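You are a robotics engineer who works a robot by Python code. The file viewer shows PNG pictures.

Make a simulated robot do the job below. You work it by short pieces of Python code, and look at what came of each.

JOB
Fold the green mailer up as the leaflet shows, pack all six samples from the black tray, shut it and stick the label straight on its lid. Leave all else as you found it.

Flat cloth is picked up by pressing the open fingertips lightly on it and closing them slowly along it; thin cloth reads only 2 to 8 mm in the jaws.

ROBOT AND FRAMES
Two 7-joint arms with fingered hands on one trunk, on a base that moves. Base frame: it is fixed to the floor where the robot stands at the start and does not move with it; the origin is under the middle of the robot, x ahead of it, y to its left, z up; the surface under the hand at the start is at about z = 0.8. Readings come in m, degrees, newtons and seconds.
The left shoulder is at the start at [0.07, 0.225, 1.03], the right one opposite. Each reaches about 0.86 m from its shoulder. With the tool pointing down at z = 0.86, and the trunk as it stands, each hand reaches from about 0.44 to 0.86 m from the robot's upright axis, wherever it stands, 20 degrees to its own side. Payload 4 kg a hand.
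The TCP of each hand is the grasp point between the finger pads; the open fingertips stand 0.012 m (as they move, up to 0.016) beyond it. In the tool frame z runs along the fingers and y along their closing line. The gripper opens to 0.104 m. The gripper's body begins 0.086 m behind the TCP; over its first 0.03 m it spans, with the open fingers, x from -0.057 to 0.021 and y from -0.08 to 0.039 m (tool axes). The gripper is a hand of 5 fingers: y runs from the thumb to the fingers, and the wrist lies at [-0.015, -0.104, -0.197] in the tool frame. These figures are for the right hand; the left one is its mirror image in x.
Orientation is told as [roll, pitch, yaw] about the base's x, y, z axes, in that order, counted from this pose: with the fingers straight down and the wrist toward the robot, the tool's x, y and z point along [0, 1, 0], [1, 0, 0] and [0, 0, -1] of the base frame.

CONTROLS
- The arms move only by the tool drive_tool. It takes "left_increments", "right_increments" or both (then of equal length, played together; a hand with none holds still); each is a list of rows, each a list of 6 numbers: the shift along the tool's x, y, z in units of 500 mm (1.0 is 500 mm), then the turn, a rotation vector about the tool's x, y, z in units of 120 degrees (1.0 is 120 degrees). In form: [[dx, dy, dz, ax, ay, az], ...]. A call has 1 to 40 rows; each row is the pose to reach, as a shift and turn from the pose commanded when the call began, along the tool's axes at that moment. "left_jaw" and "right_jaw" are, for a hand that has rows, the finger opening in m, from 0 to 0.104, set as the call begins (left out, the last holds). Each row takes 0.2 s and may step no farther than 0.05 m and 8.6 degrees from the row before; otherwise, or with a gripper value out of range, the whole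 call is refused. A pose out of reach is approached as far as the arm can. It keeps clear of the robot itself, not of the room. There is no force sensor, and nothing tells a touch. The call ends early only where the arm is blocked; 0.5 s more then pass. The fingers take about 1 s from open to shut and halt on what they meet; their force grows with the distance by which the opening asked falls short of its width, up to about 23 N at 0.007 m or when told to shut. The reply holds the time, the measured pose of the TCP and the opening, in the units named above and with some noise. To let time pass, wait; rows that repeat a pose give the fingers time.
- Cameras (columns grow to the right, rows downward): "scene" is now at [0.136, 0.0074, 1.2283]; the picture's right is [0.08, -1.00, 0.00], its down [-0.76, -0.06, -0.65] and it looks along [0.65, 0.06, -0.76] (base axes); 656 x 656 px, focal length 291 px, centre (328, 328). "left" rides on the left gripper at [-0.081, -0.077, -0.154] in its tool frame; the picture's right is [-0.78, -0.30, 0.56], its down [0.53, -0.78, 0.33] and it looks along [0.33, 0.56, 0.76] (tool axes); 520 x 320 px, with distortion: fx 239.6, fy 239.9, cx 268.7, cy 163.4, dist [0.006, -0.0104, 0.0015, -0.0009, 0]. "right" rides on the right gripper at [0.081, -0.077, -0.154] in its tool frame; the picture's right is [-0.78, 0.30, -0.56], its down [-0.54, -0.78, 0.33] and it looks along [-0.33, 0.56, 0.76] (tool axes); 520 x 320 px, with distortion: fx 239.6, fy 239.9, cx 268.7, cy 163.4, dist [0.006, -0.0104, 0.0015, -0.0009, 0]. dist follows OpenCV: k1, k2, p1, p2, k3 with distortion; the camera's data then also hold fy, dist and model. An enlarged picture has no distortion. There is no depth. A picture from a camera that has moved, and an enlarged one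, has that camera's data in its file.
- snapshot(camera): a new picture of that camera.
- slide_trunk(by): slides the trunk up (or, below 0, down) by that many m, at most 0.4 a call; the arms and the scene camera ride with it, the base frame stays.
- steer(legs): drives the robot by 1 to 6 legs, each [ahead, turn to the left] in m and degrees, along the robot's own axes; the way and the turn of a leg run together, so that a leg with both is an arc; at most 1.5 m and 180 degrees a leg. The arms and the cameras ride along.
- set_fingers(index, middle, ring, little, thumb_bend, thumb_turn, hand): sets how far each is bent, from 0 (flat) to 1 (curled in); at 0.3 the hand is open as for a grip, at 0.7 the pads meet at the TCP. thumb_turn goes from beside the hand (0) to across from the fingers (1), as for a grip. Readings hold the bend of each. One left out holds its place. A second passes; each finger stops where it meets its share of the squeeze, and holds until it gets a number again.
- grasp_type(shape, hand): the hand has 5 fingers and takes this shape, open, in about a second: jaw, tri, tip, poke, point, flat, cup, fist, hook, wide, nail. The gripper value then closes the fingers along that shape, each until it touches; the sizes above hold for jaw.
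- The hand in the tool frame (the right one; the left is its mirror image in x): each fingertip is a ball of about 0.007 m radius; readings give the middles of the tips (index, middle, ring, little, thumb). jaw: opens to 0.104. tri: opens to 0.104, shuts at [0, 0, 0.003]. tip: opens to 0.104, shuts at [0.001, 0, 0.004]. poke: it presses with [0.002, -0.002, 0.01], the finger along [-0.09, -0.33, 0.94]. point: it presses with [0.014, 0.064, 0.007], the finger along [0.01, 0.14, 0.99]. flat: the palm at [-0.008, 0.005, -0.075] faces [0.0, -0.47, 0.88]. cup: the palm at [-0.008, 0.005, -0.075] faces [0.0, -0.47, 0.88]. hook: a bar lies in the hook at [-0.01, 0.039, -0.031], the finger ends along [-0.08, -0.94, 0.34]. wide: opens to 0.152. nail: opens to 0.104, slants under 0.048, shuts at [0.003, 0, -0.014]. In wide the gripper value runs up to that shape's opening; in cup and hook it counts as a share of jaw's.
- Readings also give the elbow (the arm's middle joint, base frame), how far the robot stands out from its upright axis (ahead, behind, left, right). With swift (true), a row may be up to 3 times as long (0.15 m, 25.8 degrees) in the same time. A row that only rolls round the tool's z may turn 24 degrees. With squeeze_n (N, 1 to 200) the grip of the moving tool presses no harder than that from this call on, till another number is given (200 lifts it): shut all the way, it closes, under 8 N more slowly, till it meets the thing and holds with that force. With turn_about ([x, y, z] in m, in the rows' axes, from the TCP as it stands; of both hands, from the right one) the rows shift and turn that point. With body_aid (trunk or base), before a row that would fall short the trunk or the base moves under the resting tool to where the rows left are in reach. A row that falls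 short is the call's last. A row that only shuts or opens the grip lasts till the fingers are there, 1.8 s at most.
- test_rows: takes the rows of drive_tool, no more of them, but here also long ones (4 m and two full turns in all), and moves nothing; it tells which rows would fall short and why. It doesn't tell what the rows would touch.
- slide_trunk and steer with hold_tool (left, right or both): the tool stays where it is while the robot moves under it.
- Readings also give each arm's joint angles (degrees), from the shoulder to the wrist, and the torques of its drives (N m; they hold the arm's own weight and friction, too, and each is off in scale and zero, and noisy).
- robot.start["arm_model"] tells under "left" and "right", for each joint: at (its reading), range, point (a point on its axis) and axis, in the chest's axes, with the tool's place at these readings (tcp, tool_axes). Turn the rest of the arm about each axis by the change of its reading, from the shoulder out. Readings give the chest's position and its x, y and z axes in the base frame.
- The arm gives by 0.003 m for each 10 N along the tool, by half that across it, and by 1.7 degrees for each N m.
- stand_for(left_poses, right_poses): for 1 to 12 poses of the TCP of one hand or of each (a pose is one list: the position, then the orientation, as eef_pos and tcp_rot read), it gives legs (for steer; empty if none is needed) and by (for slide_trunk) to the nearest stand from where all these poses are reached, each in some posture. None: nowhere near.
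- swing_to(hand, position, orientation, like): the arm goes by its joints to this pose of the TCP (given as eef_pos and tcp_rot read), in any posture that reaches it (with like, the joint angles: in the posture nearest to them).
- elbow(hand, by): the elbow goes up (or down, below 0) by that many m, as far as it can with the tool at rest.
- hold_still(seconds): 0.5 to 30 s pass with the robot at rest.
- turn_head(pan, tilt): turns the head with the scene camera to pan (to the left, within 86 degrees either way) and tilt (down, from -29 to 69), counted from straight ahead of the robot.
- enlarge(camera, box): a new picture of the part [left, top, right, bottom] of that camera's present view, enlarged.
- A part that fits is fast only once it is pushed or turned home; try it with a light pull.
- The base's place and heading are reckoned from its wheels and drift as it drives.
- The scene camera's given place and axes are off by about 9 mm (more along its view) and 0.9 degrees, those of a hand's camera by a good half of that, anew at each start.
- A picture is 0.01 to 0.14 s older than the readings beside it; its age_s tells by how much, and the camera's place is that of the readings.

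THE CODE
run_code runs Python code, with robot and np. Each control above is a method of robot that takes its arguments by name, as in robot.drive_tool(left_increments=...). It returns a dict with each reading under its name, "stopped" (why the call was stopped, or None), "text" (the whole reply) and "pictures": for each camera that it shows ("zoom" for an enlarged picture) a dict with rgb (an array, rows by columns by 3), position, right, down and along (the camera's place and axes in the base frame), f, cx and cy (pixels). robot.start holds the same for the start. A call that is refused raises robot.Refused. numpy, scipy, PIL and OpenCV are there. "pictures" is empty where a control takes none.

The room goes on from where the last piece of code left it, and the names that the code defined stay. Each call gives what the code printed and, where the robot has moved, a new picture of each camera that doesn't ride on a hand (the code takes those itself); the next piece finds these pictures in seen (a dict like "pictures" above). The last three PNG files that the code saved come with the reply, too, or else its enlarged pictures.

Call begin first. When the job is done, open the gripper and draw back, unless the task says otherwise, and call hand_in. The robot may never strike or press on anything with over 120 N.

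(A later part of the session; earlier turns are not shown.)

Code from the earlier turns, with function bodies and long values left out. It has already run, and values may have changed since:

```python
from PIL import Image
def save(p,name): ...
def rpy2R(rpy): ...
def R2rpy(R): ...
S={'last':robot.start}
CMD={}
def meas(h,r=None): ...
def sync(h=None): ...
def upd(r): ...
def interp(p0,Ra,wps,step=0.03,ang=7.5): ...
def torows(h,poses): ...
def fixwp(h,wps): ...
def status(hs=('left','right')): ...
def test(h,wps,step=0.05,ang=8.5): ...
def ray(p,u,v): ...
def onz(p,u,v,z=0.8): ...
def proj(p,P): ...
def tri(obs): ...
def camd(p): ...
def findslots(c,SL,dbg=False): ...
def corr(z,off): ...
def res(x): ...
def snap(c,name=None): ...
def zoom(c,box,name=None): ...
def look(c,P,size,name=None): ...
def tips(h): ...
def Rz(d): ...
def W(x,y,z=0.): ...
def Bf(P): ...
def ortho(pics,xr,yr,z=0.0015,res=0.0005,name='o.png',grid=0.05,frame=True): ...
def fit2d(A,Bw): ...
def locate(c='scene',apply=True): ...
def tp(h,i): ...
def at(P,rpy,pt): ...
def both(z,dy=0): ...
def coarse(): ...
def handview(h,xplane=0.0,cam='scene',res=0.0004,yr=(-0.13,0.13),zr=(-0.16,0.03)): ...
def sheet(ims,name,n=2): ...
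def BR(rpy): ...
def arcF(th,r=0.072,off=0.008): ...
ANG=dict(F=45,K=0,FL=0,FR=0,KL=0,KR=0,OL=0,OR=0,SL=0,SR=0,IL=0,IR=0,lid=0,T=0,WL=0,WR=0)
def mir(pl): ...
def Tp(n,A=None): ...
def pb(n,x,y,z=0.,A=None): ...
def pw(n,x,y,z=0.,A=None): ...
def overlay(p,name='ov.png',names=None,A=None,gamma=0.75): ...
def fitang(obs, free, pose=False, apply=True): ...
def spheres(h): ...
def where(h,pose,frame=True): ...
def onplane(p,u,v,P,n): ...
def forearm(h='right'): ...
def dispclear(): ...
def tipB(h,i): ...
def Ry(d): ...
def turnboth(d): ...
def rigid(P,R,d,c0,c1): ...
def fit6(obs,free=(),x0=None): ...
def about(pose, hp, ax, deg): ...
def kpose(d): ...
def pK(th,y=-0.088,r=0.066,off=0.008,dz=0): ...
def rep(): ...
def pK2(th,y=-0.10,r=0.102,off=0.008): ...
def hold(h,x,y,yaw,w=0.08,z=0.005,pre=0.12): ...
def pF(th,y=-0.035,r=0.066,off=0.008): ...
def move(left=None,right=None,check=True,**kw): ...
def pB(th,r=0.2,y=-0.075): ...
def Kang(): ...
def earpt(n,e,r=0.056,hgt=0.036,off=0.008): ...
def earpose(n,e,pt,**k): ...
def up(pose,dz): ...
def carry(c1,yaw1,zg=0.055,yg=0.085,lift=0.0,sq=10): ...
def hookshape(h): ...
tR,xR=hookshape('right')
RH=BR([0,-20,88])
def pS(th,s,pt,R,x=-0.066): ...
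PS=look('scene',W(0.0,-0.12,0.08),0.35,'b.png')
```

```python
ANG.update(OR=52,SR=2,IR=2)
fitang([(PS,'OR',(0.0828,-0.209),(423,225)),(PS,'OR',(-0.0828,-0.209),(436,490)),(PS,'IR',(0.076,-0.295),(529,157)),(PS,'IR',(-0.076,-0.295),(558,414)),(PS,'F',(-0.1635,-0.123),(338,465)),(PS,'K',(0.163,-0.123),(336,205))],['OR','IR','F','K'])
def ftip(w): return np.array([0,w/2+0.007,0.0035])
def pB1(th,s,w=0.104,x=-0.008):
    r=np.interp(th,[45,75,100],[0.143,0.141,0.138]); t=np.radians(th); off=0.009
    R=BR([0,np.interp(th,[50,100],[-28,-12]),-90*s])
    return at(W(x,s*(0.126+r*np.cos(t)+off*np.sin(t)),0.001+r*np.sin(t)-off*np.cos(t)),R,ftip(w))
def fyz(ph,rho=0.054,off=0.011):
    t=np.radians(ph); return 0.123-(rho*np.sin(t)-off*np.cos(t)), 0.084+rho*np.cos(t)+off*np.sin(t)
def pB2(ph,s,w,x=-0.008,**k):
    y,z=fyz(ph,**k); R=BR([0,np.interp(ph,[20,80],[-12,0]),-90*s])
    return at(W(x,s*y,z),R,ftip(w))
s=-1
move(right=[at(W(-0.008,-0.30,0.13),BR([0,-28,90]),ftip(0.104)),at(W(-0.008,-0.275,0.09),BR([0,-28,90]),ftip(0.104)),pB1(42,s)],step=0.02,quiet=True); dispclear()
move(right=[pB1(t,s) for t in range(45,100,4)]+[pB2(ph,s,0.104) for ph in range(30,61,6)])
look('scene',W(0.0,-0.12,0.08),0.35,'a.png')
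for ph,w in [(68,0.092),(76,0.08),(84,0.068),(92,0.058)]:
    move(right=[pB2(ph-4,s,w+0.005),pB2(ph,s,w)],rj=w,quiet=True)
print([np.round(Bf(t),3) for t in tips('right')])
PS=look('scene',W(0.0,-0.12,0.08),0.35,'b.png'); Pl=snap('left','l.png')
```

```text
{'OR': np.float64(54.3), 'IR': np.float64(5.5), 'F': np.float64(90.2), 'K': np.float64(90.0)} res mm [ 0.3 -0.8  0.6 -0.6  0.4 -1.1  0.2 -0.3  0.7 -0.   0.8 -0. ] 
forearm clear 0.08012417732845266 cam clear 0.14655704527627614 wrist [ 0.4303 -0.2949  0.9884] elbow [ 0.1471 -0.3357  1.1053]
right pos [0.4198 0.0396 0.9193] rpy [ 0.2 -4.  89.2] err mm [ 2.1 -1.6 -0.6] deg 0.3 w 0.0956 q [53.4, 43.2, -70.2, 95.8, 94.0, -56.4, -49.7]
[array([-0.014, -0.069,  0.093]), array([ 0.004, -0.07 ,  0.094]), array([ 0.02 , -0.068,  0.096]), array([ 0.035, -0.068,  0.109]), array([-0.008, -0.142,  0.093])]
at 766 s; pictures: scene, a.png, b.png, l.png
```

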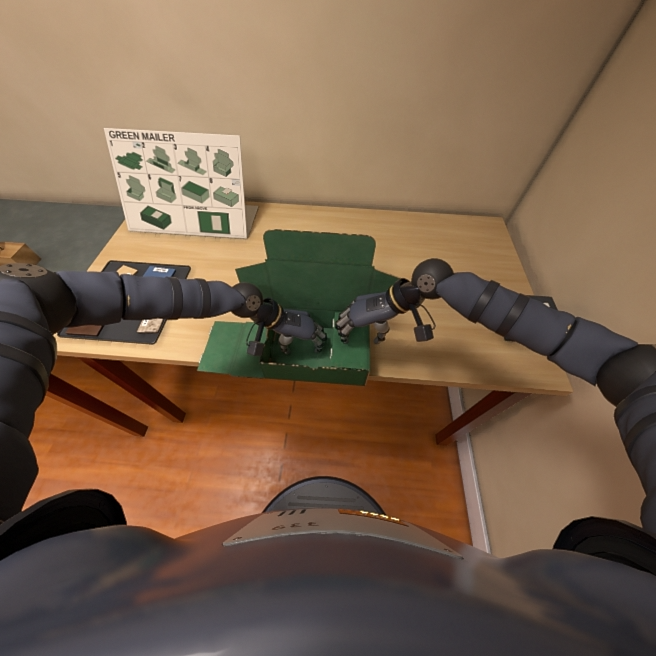

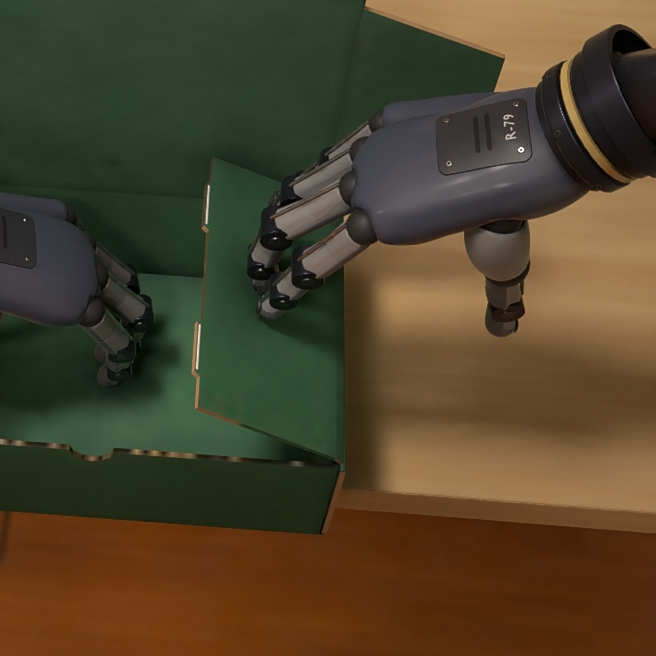

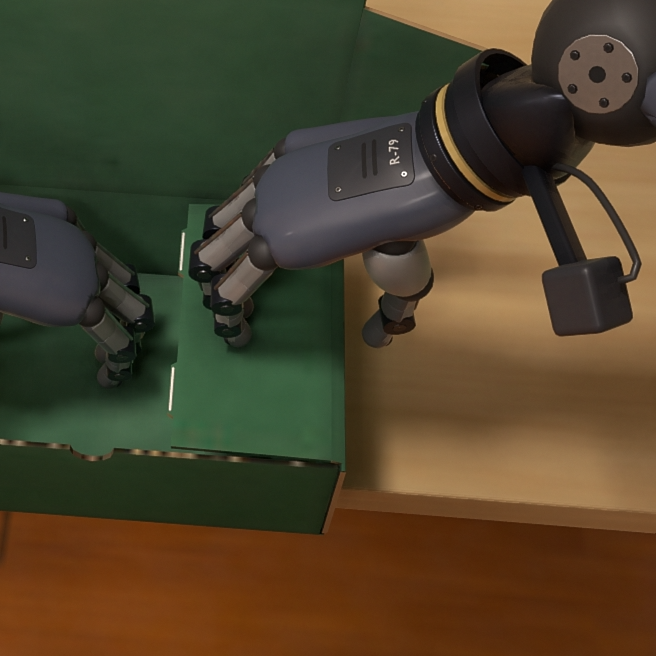

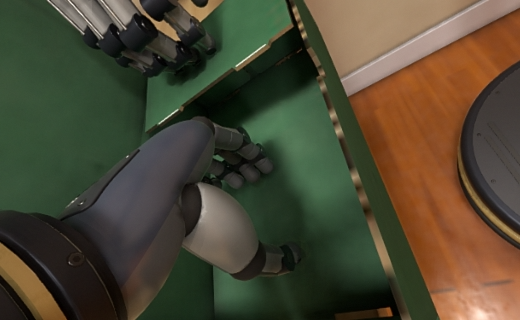

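```python
def rolldown(h,s,phs,yt=0.1345):
    for ph in phs:
        y,z=fyz(ph); w=max(0.0,yt-y-0.014)
        kw={'lj':w} if h=='left' else {'rj':w}
        move(**{h:[pB2(ph,s,w)]*2},**kw,quiet=True)
        print(ph,round(w,4),S['last'][h+'_gripper_width'],np.round(tipB(h,0),4),np.round(tipB(h,4),4))
rolldown('right',-1,[101,110,119,128,137,145,152])
PS=look('scene',W(0.0,-0.12,0.05),0.3,'b.png'); Pl=snap('left','l.png')
```

```text
101 0.0526 0.0529 [-0.0137 -0.0675  0.0849] [-0.0069 -0.1353  0.0866]
110 0.052 0.0522 [-0.0134 -0.0686  0.0745] [-0.008  -0.1347  0.0755]
119 0.0501 0.0501 [-0.0132 -0.0692  0.0678] [-0.0065 -0.1357  0.0689]
128 0.0468 0.044 [-0.0133 -0.0757  0.0593] [-0.008  -0.1327  0.0603]
137 0.0424 0.0401 [-0.0129 -0.0792  0.0526] [-0.0073 -0.1319  0.0529]
145 0.0375 0.0346 [-0.0137 -0.0851  0.0473] [-0.0078 -0.1336  0.0485]
152 0.0326 0.0293 [-0.0132 -0.0895  0.0416] [-0.0067 -0.1327  0.0423]
at 771 s; pictures: scene, b.png, l.png
```

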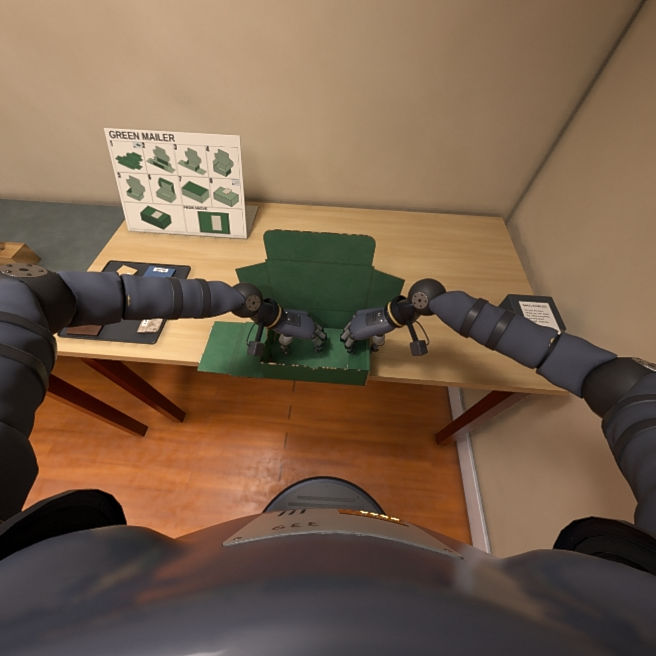

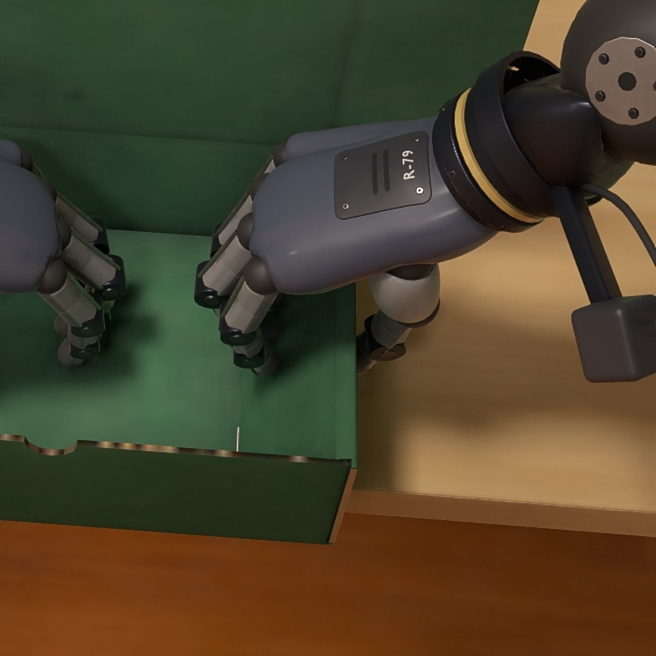

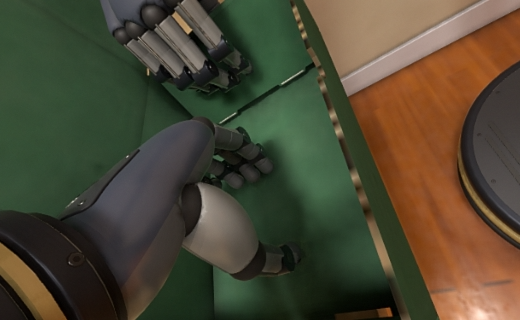

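```python
rolldown('right',-1,[159,165,171,176])
ims=[Image.fromarray(look('left',W(0,-0.12,0.01),0.14)['rgb'])]
move(right=[(W(-0.008,-0.123,0.029),BR([0,0,90]))]*4,rj=0.0,quiet=True)
print(S['last']['right_gripper_width'],[np.round(Bf(t),4) for t in tips('right')])
ims.append(Image.fromarray(look('left',W(0,-0.12,0.01),0.14)['rgb'])); sheet(ims,'l.png')
PS=look('scene',W(0.0,-0.12,0.05),0.25,'b.png')
```

```text
159 0.0271 0.027 [-0.0133 -0.098   0.0386] [-0.0062 -0.1324  0.0392]
165 0.0221 0.0246 [-0.0129 -0.0978  0.0369] [-0.0067 -0.1311  0.0395]
171 0.0168 0.0228 [-0.0121 -0.0998  0.0392] [-0.0056 -0.1325  0.0388]
176 0.0122 0.0219 [-0.0115 -0.0993  0.038 ] [-0.0056 -0.1326  0.0389]
0.0219 [array([-0.0112, -0.0996,  0.0375]), array([ 0.0046, -0.0992,  0.0385]), array([ 0.0211, -0.1005,  0.0427]), array([ 0.0373, -0.1024,  0.0544]), array([-0.0074, -0.1317,  0.0385])]
at 776 s; pictures: scene, l.png, b.png
```

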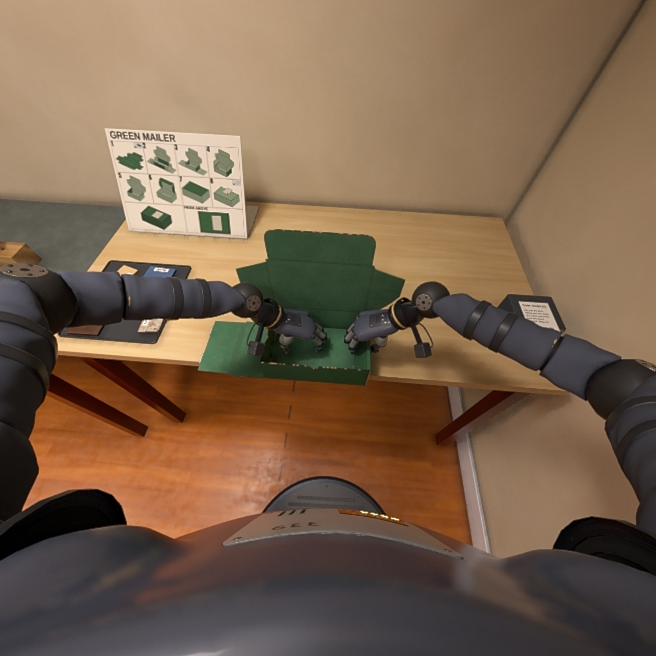

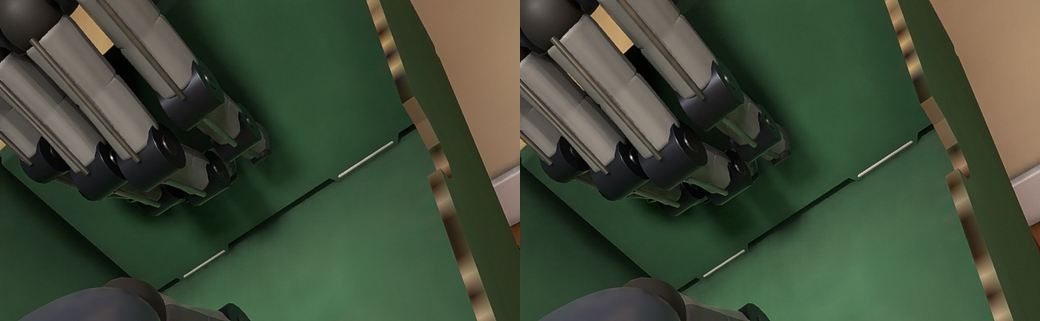

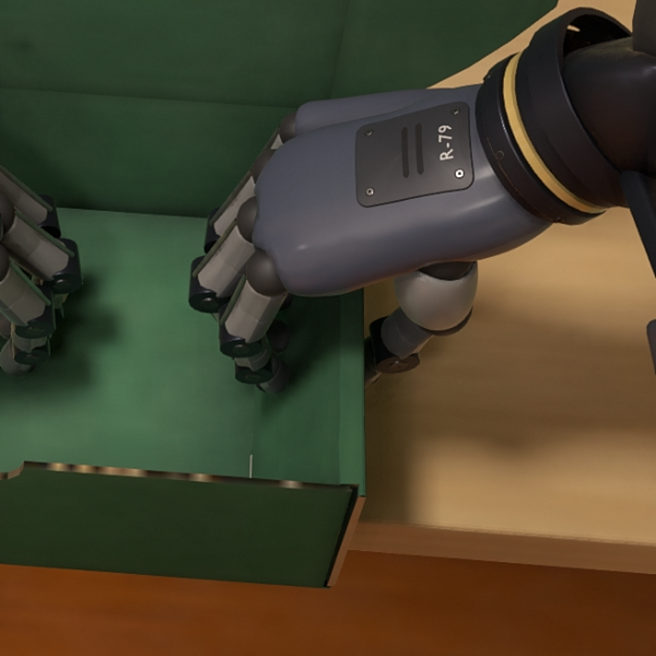

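```python
status(['right'])
for z in [0.036,0.041,0.044,0.046]:
    move(right=[(W(-0.008,-0.119,z),BR([0,0,90]))]*3,quiet=True)
    print(z,S['last']['right_gripper_width'],np.round((meas('right')[0]-CMD['right'][0])*1000,1),[np.round(Bf(t),4) for t in tips('right')[[0,4]]],np.round(tips('left')[0,2],4))
    if S['last']['right_gripper_width']<0.009: break
look('left',W(0,-0.12,0.01),0.16,'l.png')
PS=look('scene',W(0.0,-0.12,0.05),0.25,'b.png')
```

```text
right pos [0.4201 0.0645 0.8411] rpy [-0.5 -0.8 89.6] err mm [ 2.2  5.4 12.1] deg 1.0 w 0.0219 q [49.6, 35.3, -74.9, 86.0, 88.0, -51.2, -52.6]
0.036 0.0217 [2.  1.6 5.7] [array([-0.0114, -0.0994,  0.038 ]), array([-0.0072, -0.1319,  0.0388])] 0.8101
0.041 0.0212 [0.5 2.9 0.7] [array([-0.0129, -0.0982,  0.038 ]), array([-0.0088, -0.1307,  0.0388])] 0.8101
0.044 0.0205 [ 0.8  0.9 -2.2] [array([-0.0126, -0.1002,  0.038 ]), array([-0.0075, -0.1323,  0.0404])] 0.8101
0.046 0.0177 [ 0.2  1.1 -1.7] [array([-0.0125, -0.1021,  0.0406]), array([-0.0082, -0.1304,  0.0421])] 0.8111
at 780 s; pictures: scene, l.png, b.png
```

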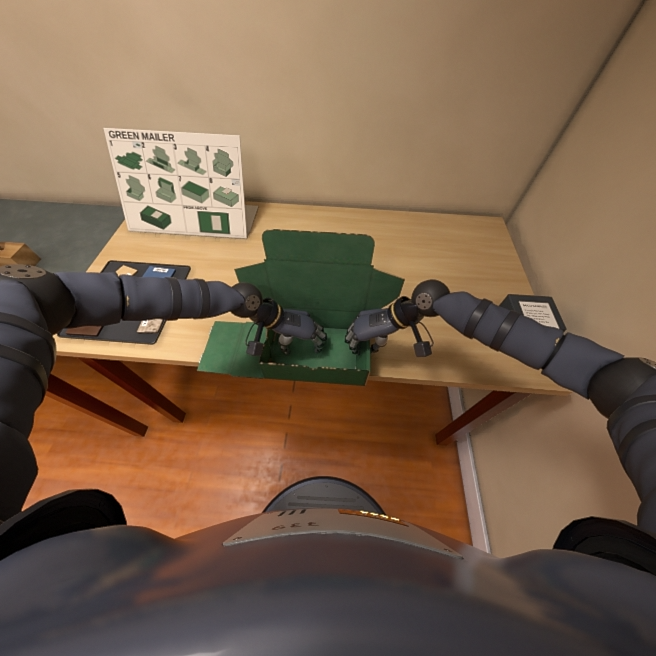

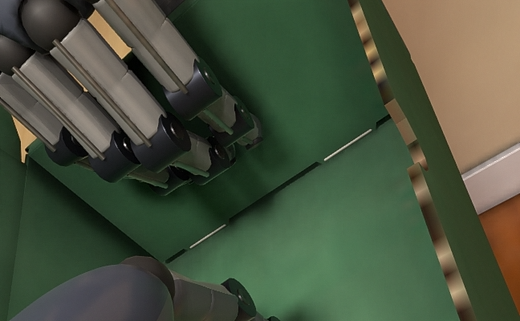

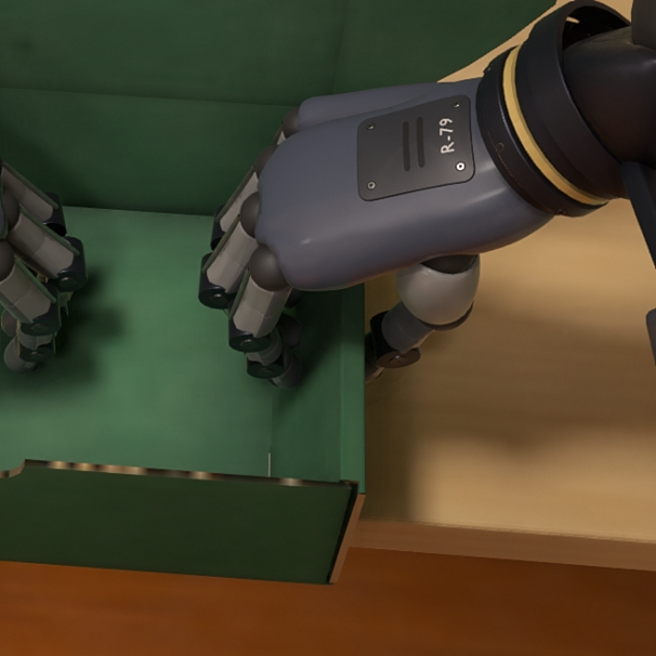

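```python
for y,z in [(-0.120,0.046),(-0.121,0.048),(-0.122,0.050),(-0.123,0.050)]:
    move(right=[(W(-0.008,y,z),BR([0,0,90]))]*5,quiet=True)
    print(z,S['last']['right_gripper_width'],np.round((meas('right')[0]-CMD['right'][0])*1000,1),[np.round(Bf(t),4) for t in tips('right')[[0,4]]],np.round(tips('left')[0,2],4))
    if S['last']['right_gripper_width']<0.007: break
look('left',W(0,-0.12,0.01),0.16,'l.png')
PS=look('scene',W(0.0,-0.12,0.05),0.25,'b.png')
```

```text
0.046 0.0156 [ 1.5 -0.4 -1.2] [array([-0.0131, -0.105 ,  0.0414]), array([-0.0084, -0.1326,  0.0435])] 0.8122
0.048 0.0131 [ 0.3  1.2 -2.2] [array([-0.013 , -0.1069,  0.0424]), array([-0.0081, -0.1305,  0.0442])] 0.8128
0.05 0.0085 [ 0.6  0.7 -1.4] [array([-0.014 , -0.1121,  0.0459]), array([-0.0076, -0.1298,  0.0473])] 0.8132
0.05 0.0062 [ 0.6  1.6 -1.4] [array([-0.0134, -0.1118,  0.0446]), array([-0.0075, -0.1302,  0.0465])] 0.813
at 786 s; pictures: scene, l.png, b.png
```

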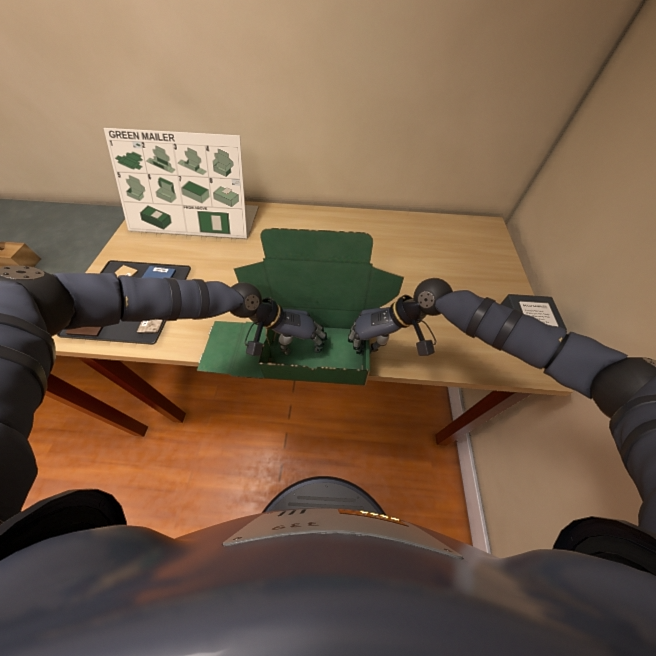

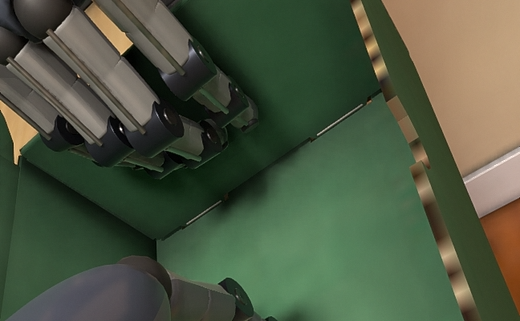

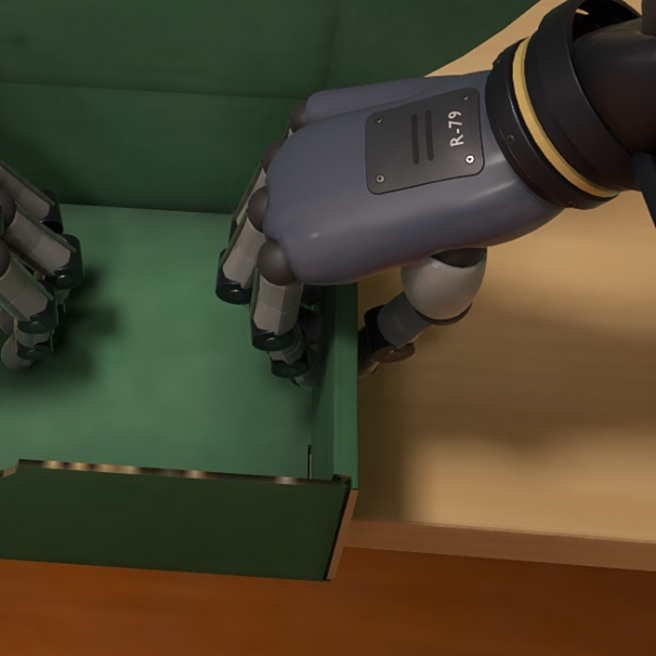

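```python
ims=[]
for y,z in [(-0.123,0.045),(-0.123,0.041),(-0.123,0.038)]:
    move(right=[(W(-0.008,y,z),BR([0,0,90]))]*3,quiet=True)
    print(z,S['last']['right_gripper_width'],np.round((meas('right')[0]-CMD['right'][0])*1000,1),[np.round(Bf(t),4) for t in tips('right')[[0,4]]],np.round(tips('left')[0,2],4))
ims.append(Image.fromarray(look('left',W(0,-0.12,0.005),0.10)['rgb']))
move(right=[(W(-0.008,-0.123,0.042),BR([0,0,90]))]*4,rj=0.025,quiet=True)
ims.append(Image.fromarray(look('left',W(0,-0.12,0.005),0.10)['rgb']))
upd(robot.hold_still(seconds=1))
ims.append(Image.fromarray(look('left',W(0,-0.12,0.005),0.10)['rgb'])); sheet(ims,'l.png')
PS=look('scene',W(0.0,-0.12,0.05),0.25,'b.png')
```

```text
0.045 0.0062 [ 0.6  0.8 -0.9] [array([-0.0134, -0.1126,  0.0401]), array([-0.0075, -0.131 ,  0.042 ])] 0.8094
0.041 0.0063 [1.  0.  1.1] [array([-0.0129, -0.1134,  0.0381]), array([-0.007 , -0.1318,  0.04  ])] 0.8091
0.038 0.0064 [1.1 0.2 3.8] [array([-0.0128, -0.1132,  0.0378]), array([-0.007 , -0.1316,  0.0397])] 0.8091
at 790 s; pictures: scene, l.png, b.png
```

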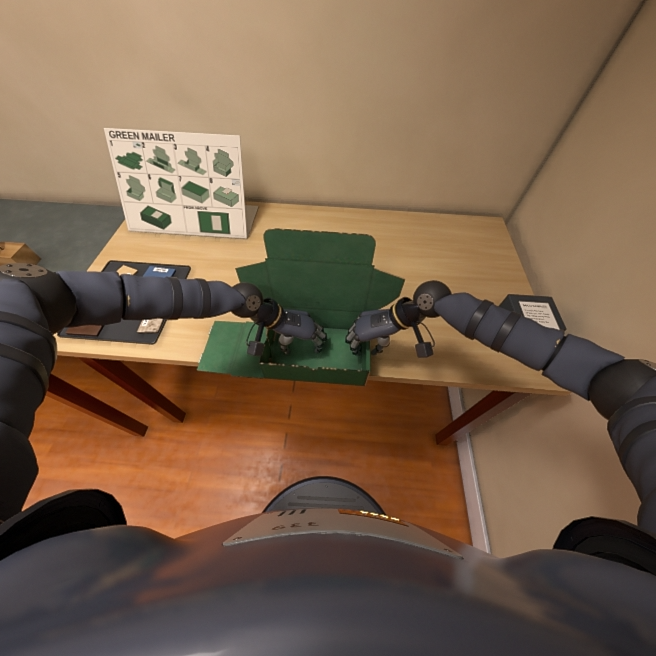

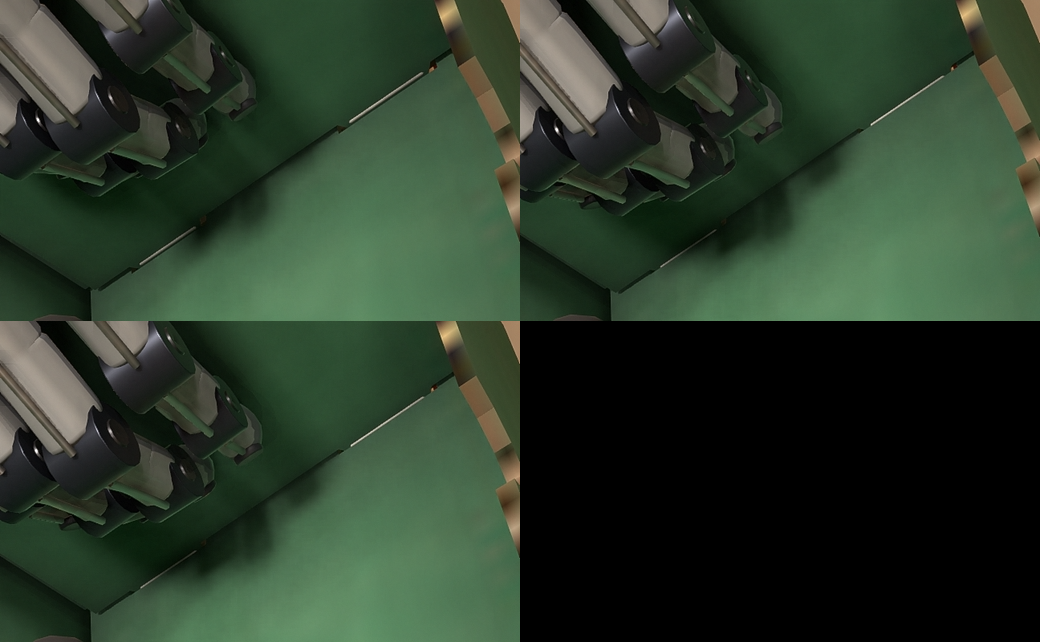

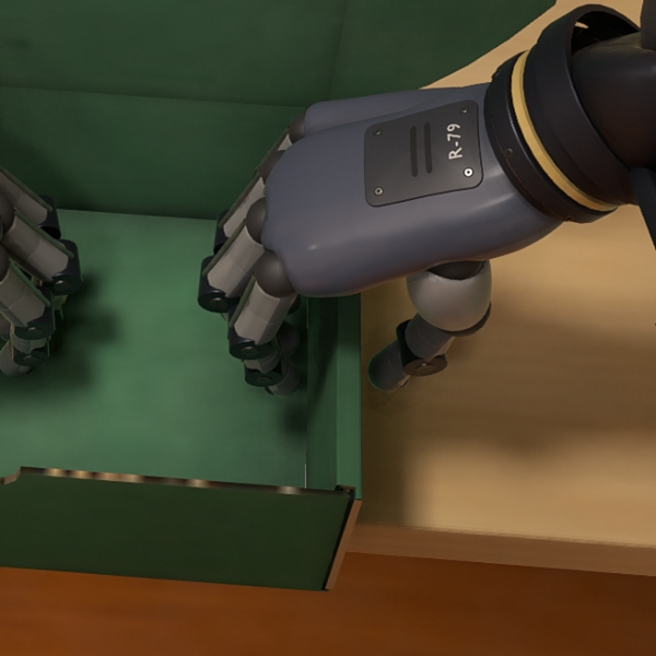

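```python
move(right=[W(-0.008,-0.123,0.125),(W(-0.02,-0.26,0.15),BR([0,0,78]))],rj=0.035,quiet=True)
look('left',W(0,-0.12,0.04),0.2,'l.png')
move(left=[CMD['left'][0]+[0,0,0.02],W(-0.01,0.04,0.125),W(-0.03,0.30,0.15)],quiet=True)
ANG.update(OR=90,SR=90,IR=90,F=90,K=90,FR=90,KR=90)
def edgefit(): pass
a=look('scene',W(0.0,0.12,0.04),0.25); b=look('scene',W(0.0,-0.12,0.04),0.25)
sheet([overlay(a,None),overlay(b,None)],'a.png'); save(b,'b.png')
locate()
```

```text
slots seen 1
at 796 s; pictures: scene, l.png, a.png, b.png
```

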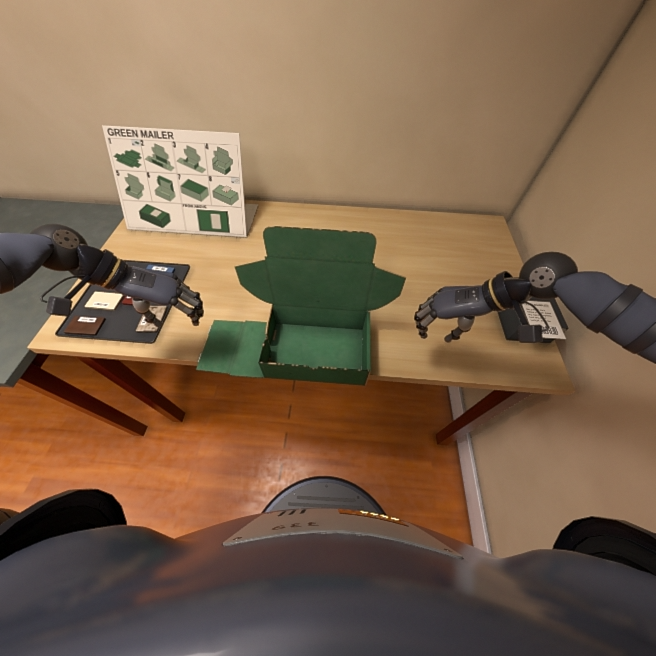

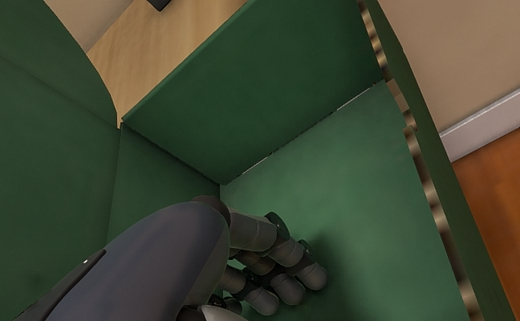

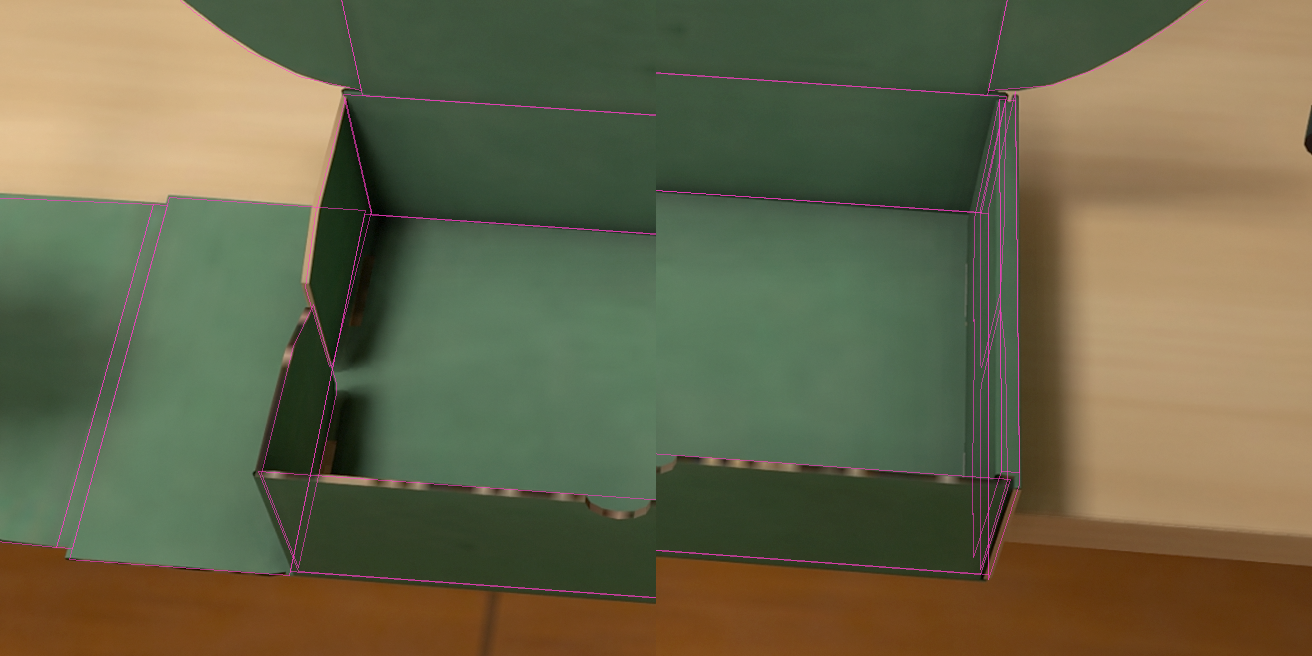

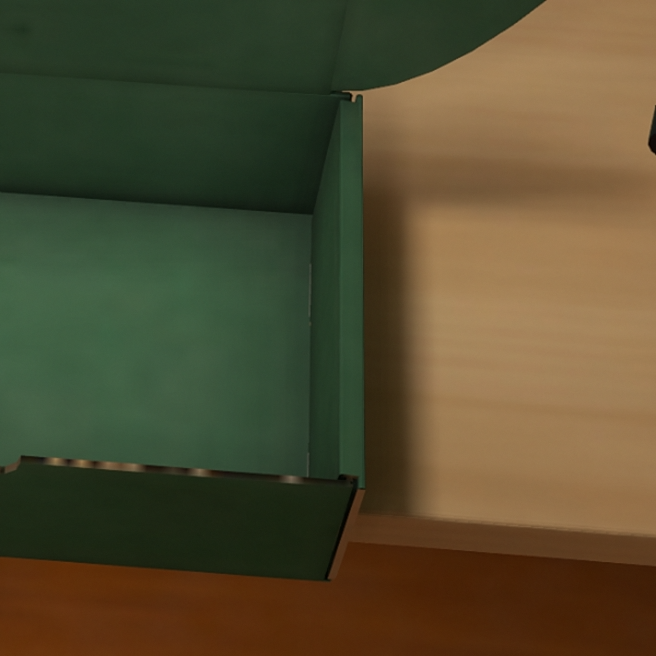

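```python
tL,xL=hookshape('left')
move(right=[(W(-0.01,-0.2,0.14),BR([0,0,80]))],rj=0.065,quiet=True)
hold('right',0.0,-0.04,80,w=0.065,pre=0.125)
RHL=BR([0,-20,-88])
move(left=[at(W(-0.072,0.32,0.06),RHL,tL)],quiet=True)
move(left=[at(W(-0.070,0.32,-0.013),RHL,tL)],step=0.015,quiet=True)
move(left=[at(W(-0.068,0.2835,-0.013),RHL,tL)],step=0.01); print(tipB('left',4))
snap('left','l.png')
move(left=[pS(t,1,tL,RHL) for t in range(0,37,3)])
PS=look('scene',W(0.0,0.15,0.06),0.4,'a.png')
```

```text
[[-0.0123, 0.096, -0.0247], [0.0092, -0.0043, -0.0473], [0.0255, -0.0069, -0.0557], [0.0367, -0.0077, -0.0616], [-0.0025, -0.0278, -0.0153]]
hold right [3.6 3.  9.7] [array([0.004, 0.003, 0.011]), array([ 0.037, -0.003,  0.014]), array([-0.004, -0.078,  0.012])]
left pos [0.3643 0.4349 0.7823] rpy [ -0.1 -20.1 -88.4] err mm [-1.3 -0.   0.2] deg 0.2 w 0.1102 q [39.1, 55.3, -75.3, 64.0, 143.3, -63.4, -118.6]
[-0.0694  0.2835 -0.0129]
left pos [0.3672 0.4093 0.8814] rpy [  0.  -20.1 -88.4] err mm [-0.1  1.6  0.5] deg 0.2 w 0.1103 q [44.2, 65.3, -72.6, 85.0, 138.7, -59.2, -102.6]
at 818 s; pictures: scene, l.png, a.png
```

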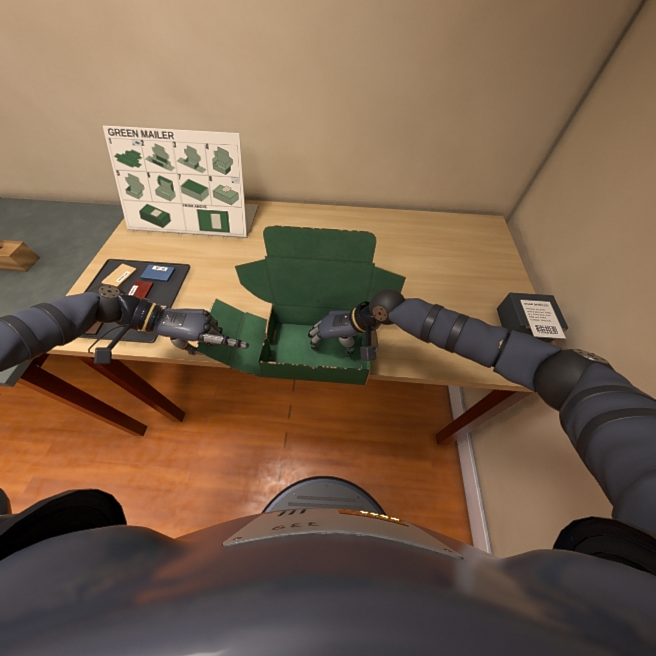

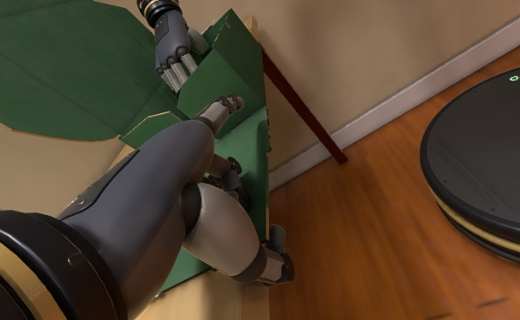

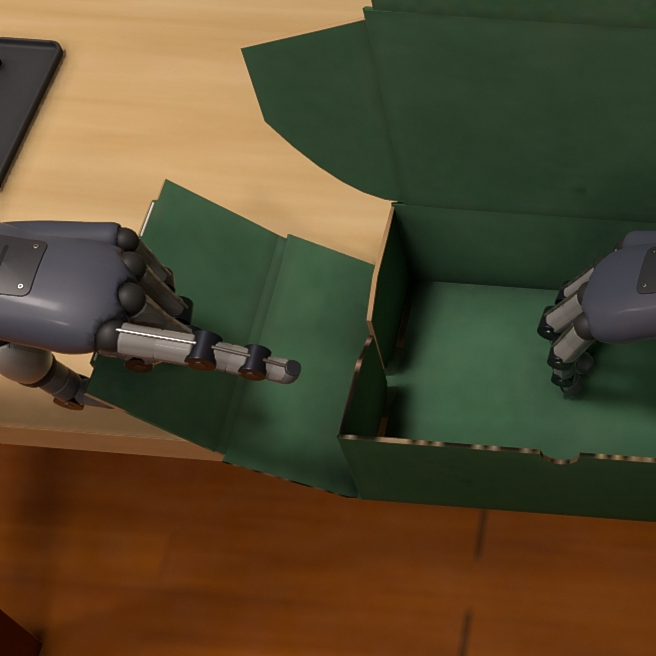

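```python
move(left=[pS(t,1,tL,RHL) for t in range(39,109,3)])
look('scene',W(0.0,0.12,0.08),0.35,'a.png'); snap('right','r.png')
move(left=[pS(t,1,tL,RHL) for t in range(104,59,-4)]+[at(W(-0.066,0.27,0.135),RHL,tL),at(W(-0.04,0.31,0.17),RHL,tL)],quiet=True)
upd(robot.grasp_type(shape='jaw',hand='left')); move(left=[CMD['left']]*4,lj=0.104,quiet=True)
ANG.update(OL=54,SL=2,IL=5)
PS=look('scene',W(0.0,0.12,0.08),0.35); overlay(PS);
```

```text
left pos [0.365  0.2406 0.9395] rpy [ -0.1 -20.1 -88.4] err mm [-0.5  0.8  1.8] deg 0.2 w 0.1108 q [56.6, 56.1, -81.5, 105.0, 121.8, -40.4, -70.9]
at 830 s; pictures: scene, a.png, r.png, ov.png
```

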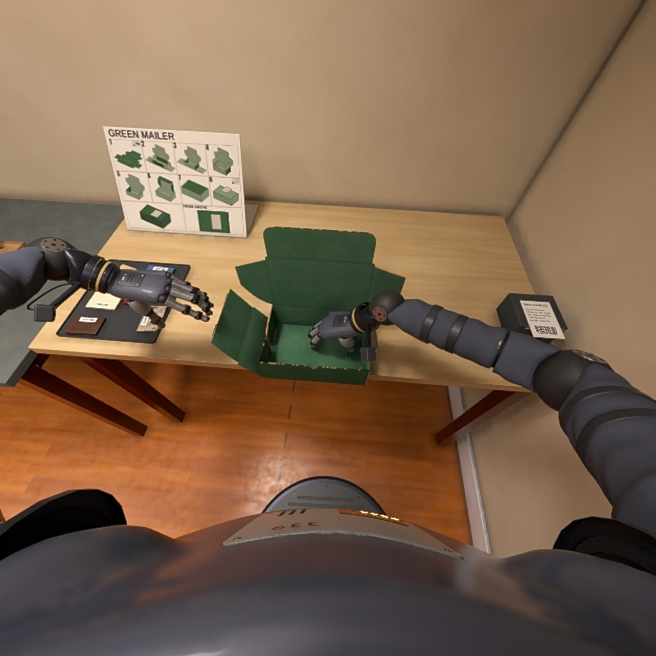

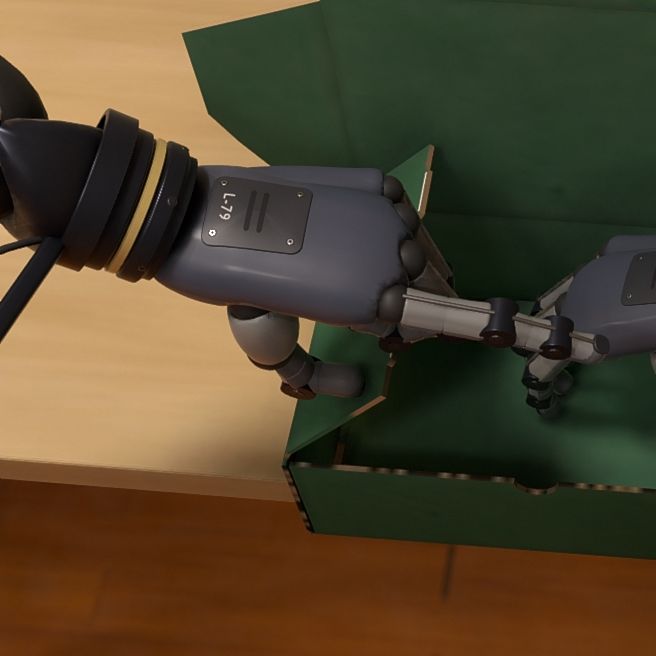

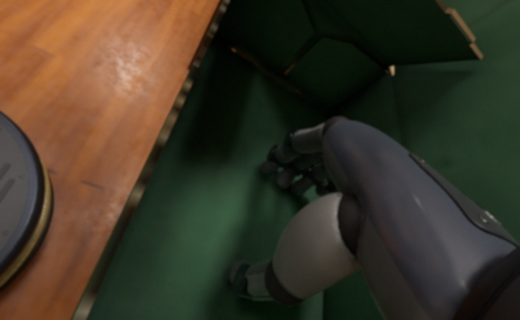

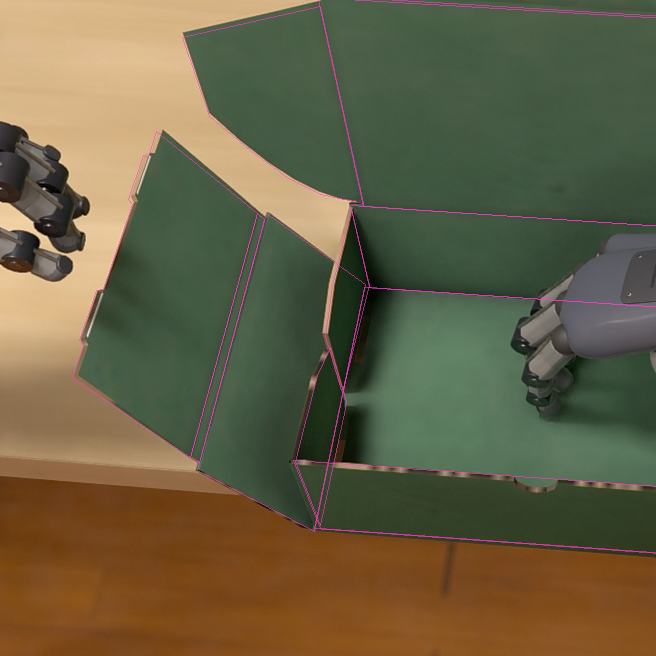

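```python
s=1
move(left=[at(W(-0.008,0.30,0.13),BR([0,-28,-90]),ftip(0.104)),at(W(-0.008,0.275,0.09),BR([0,-28,-90]),ftip(0.104)),pB1(42,s)],step=0.02,quiet=True)
move(left=[pB1(t,s) for t in range(45,100,4)]+[pB2(ph,s,0.104) for ph in range(30,61,6)])
for ph,w in [(68,0.092),(76,0.08),(84,0.068),(92,0.058)]:
    move(left=[pB2(ph-4,s,w+0.005),pB2(ph,s,w)],lj=w,quiet=True)
print([np.round(Bf(t),3) for t in tips('left')])
look('scene',W(0.0,0.12,0.08),0.3,'a.png')
rolldown('left',1,[101,110,119,128,137,145,152,159])
PS=look('scene',W(0.0,0.12,0.05),0.3,'b.png'); Pr=snap('right','r.png')
```

```text
left pos [0.4206 0.3243 0.9211] rpy [  0.1  -4.2 -90.4] err mm [-0.2  1.4  1.2] deg 0.3 w 0.1029 q [60.7, 53.4, -78.8, 92.0, 110.8, -56.9, -68.0]
[array([-0.016,  0.072,  0.094]), array([0.001, 0.072, 0.094]), array([0.017, 0.07 , 0.097]), array([0.033, 0.071, 0.107]), array([-0.009,  0.139,  0.095])]
101 0.0526 0.0521 [-0.015   0.0688  0.0847] [-0.0092  0.1384  0.0856]
110 0.052 0.0523 [-0.0158  0.0675  0.0759] [-0.01    0.1371  0.0767]
119 0.0501 0.0454 [-0.0151  0.0772  0.0677] [-0.009   0.1341  0.0687]
128 0.0468 0.0472 [-0.0146  0.0762  0.0612] [-0.0088  0.1373  0.062 ]
137 0.0424 0.041 [-0.016   0.0797  0.0537] [-0.01    0.134   0.0549]
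145 0.0375 0.0384 [-0.0141  0.0836  0.0485] [-0.0082  0.1357  0.0497]
152 0.0326 0.0294 [-0.0146  0.0957  0.043 ] [-0.0088  0.1347  0.0446]
159 0.0271 0.0264 [-0.015   0.0997  0.0392] [-0.0092  0.1348  0.0409]
at 847 s; pictures: scene, a.png, b.png, r.png
```

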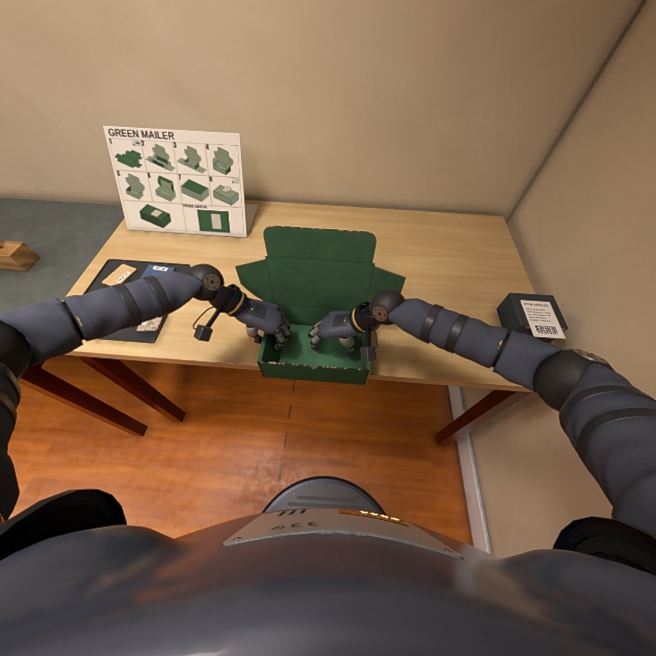

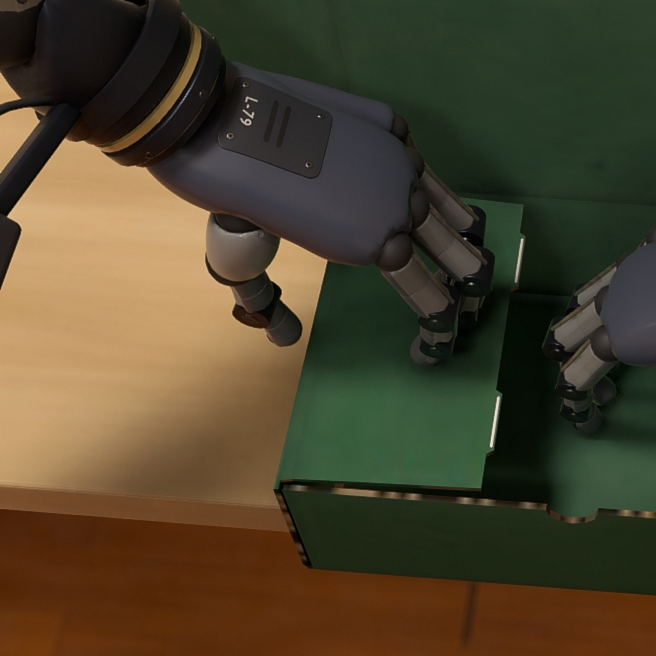

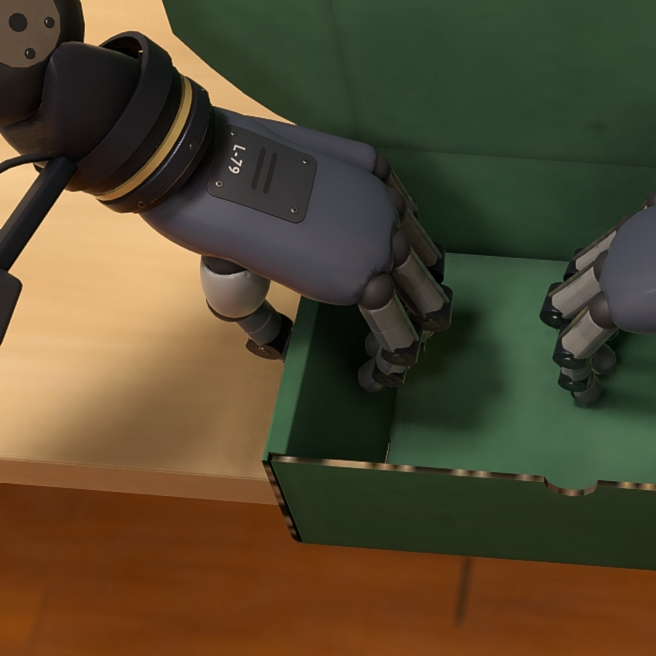

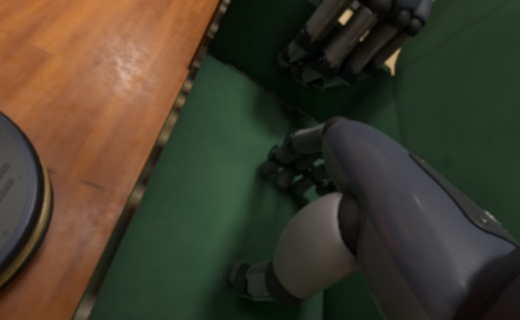

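```python
RLs=BR([0,0,-90])
move(left=[(W(-0.008,0.116,0.042),RLs)]*4,lj=0.0,quiet=True)
for y,z in [(0.117,0.044),(0.118,0.046),(0.119,0.046),(0.120,0.048),(0.121,0.050),(0.122,0.050),(0.122,0.052),(0.122,0.052)]:
    move(left=[(W(-0.008,y,z),RLs)]*5,quiet=True)
    print(z,S['last']['left_gripper_width'],np.round((meas('left')[0]-CMD['left'][0])*1000,1),[np.round(Bf(t),4) for t in tips('left')[[0,4]]],np.round(tips('right')[0,2],4))
    if S['last']['left_gripper_width']<0.007: break
look('right',W(0,0.12,0.01),0.16,'r.png')
PS=look('scene',W(0.0,0.12,0.05),0.25,'b.png')
```

```text
0.044 0.0213 [-0.4  2.   0.8] [array([-0.0124,  0.1032,  0.0414]), array([-0.0088,  0.1344,  0.0428])] 0.8101
0.046 0.0187 [-1.9  0.6  0.1] [array([-0.0159,  0.1027,  0.0419]), array([-0.0103,  0.134 ,  0.0441])] 0.8106
0.046 0.0158 [-1.6  0.4 -0.4] [array([-0.0162,  0.1058,  0.0432]), array([-0.0095,  0.1333,  0.043 ])] 0.8107
0.048 0.0154 [-1.2  2.3 -2. ] [array([-0.0159,  0.1087,  0.0436]), array([-0.0098,  0.135 ,  0.0443])] 0.8112
0.05 0.0112 [-0.6  1.8 -1.5] [array([-0.0157,  0.1105,  0.0451]), array([-0.0088,  0.1354,  0.0455])] 0.8125
0.05 0.0087 [-0.8  0.  -0.8] [array([-0.0132,  0.1124,  0.0461]), array([-0.0089,  0.1323,  0.047 ])] 0.8125
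0.052 0.0064 [-0.7  0.3 -1.6] [array([-0.015 ,  0.1134,  0.0476]), array([-0.0093,  0.1322,  0.0473])] 0.813
at 858 s; pictures: scene, r.png, b.png
```

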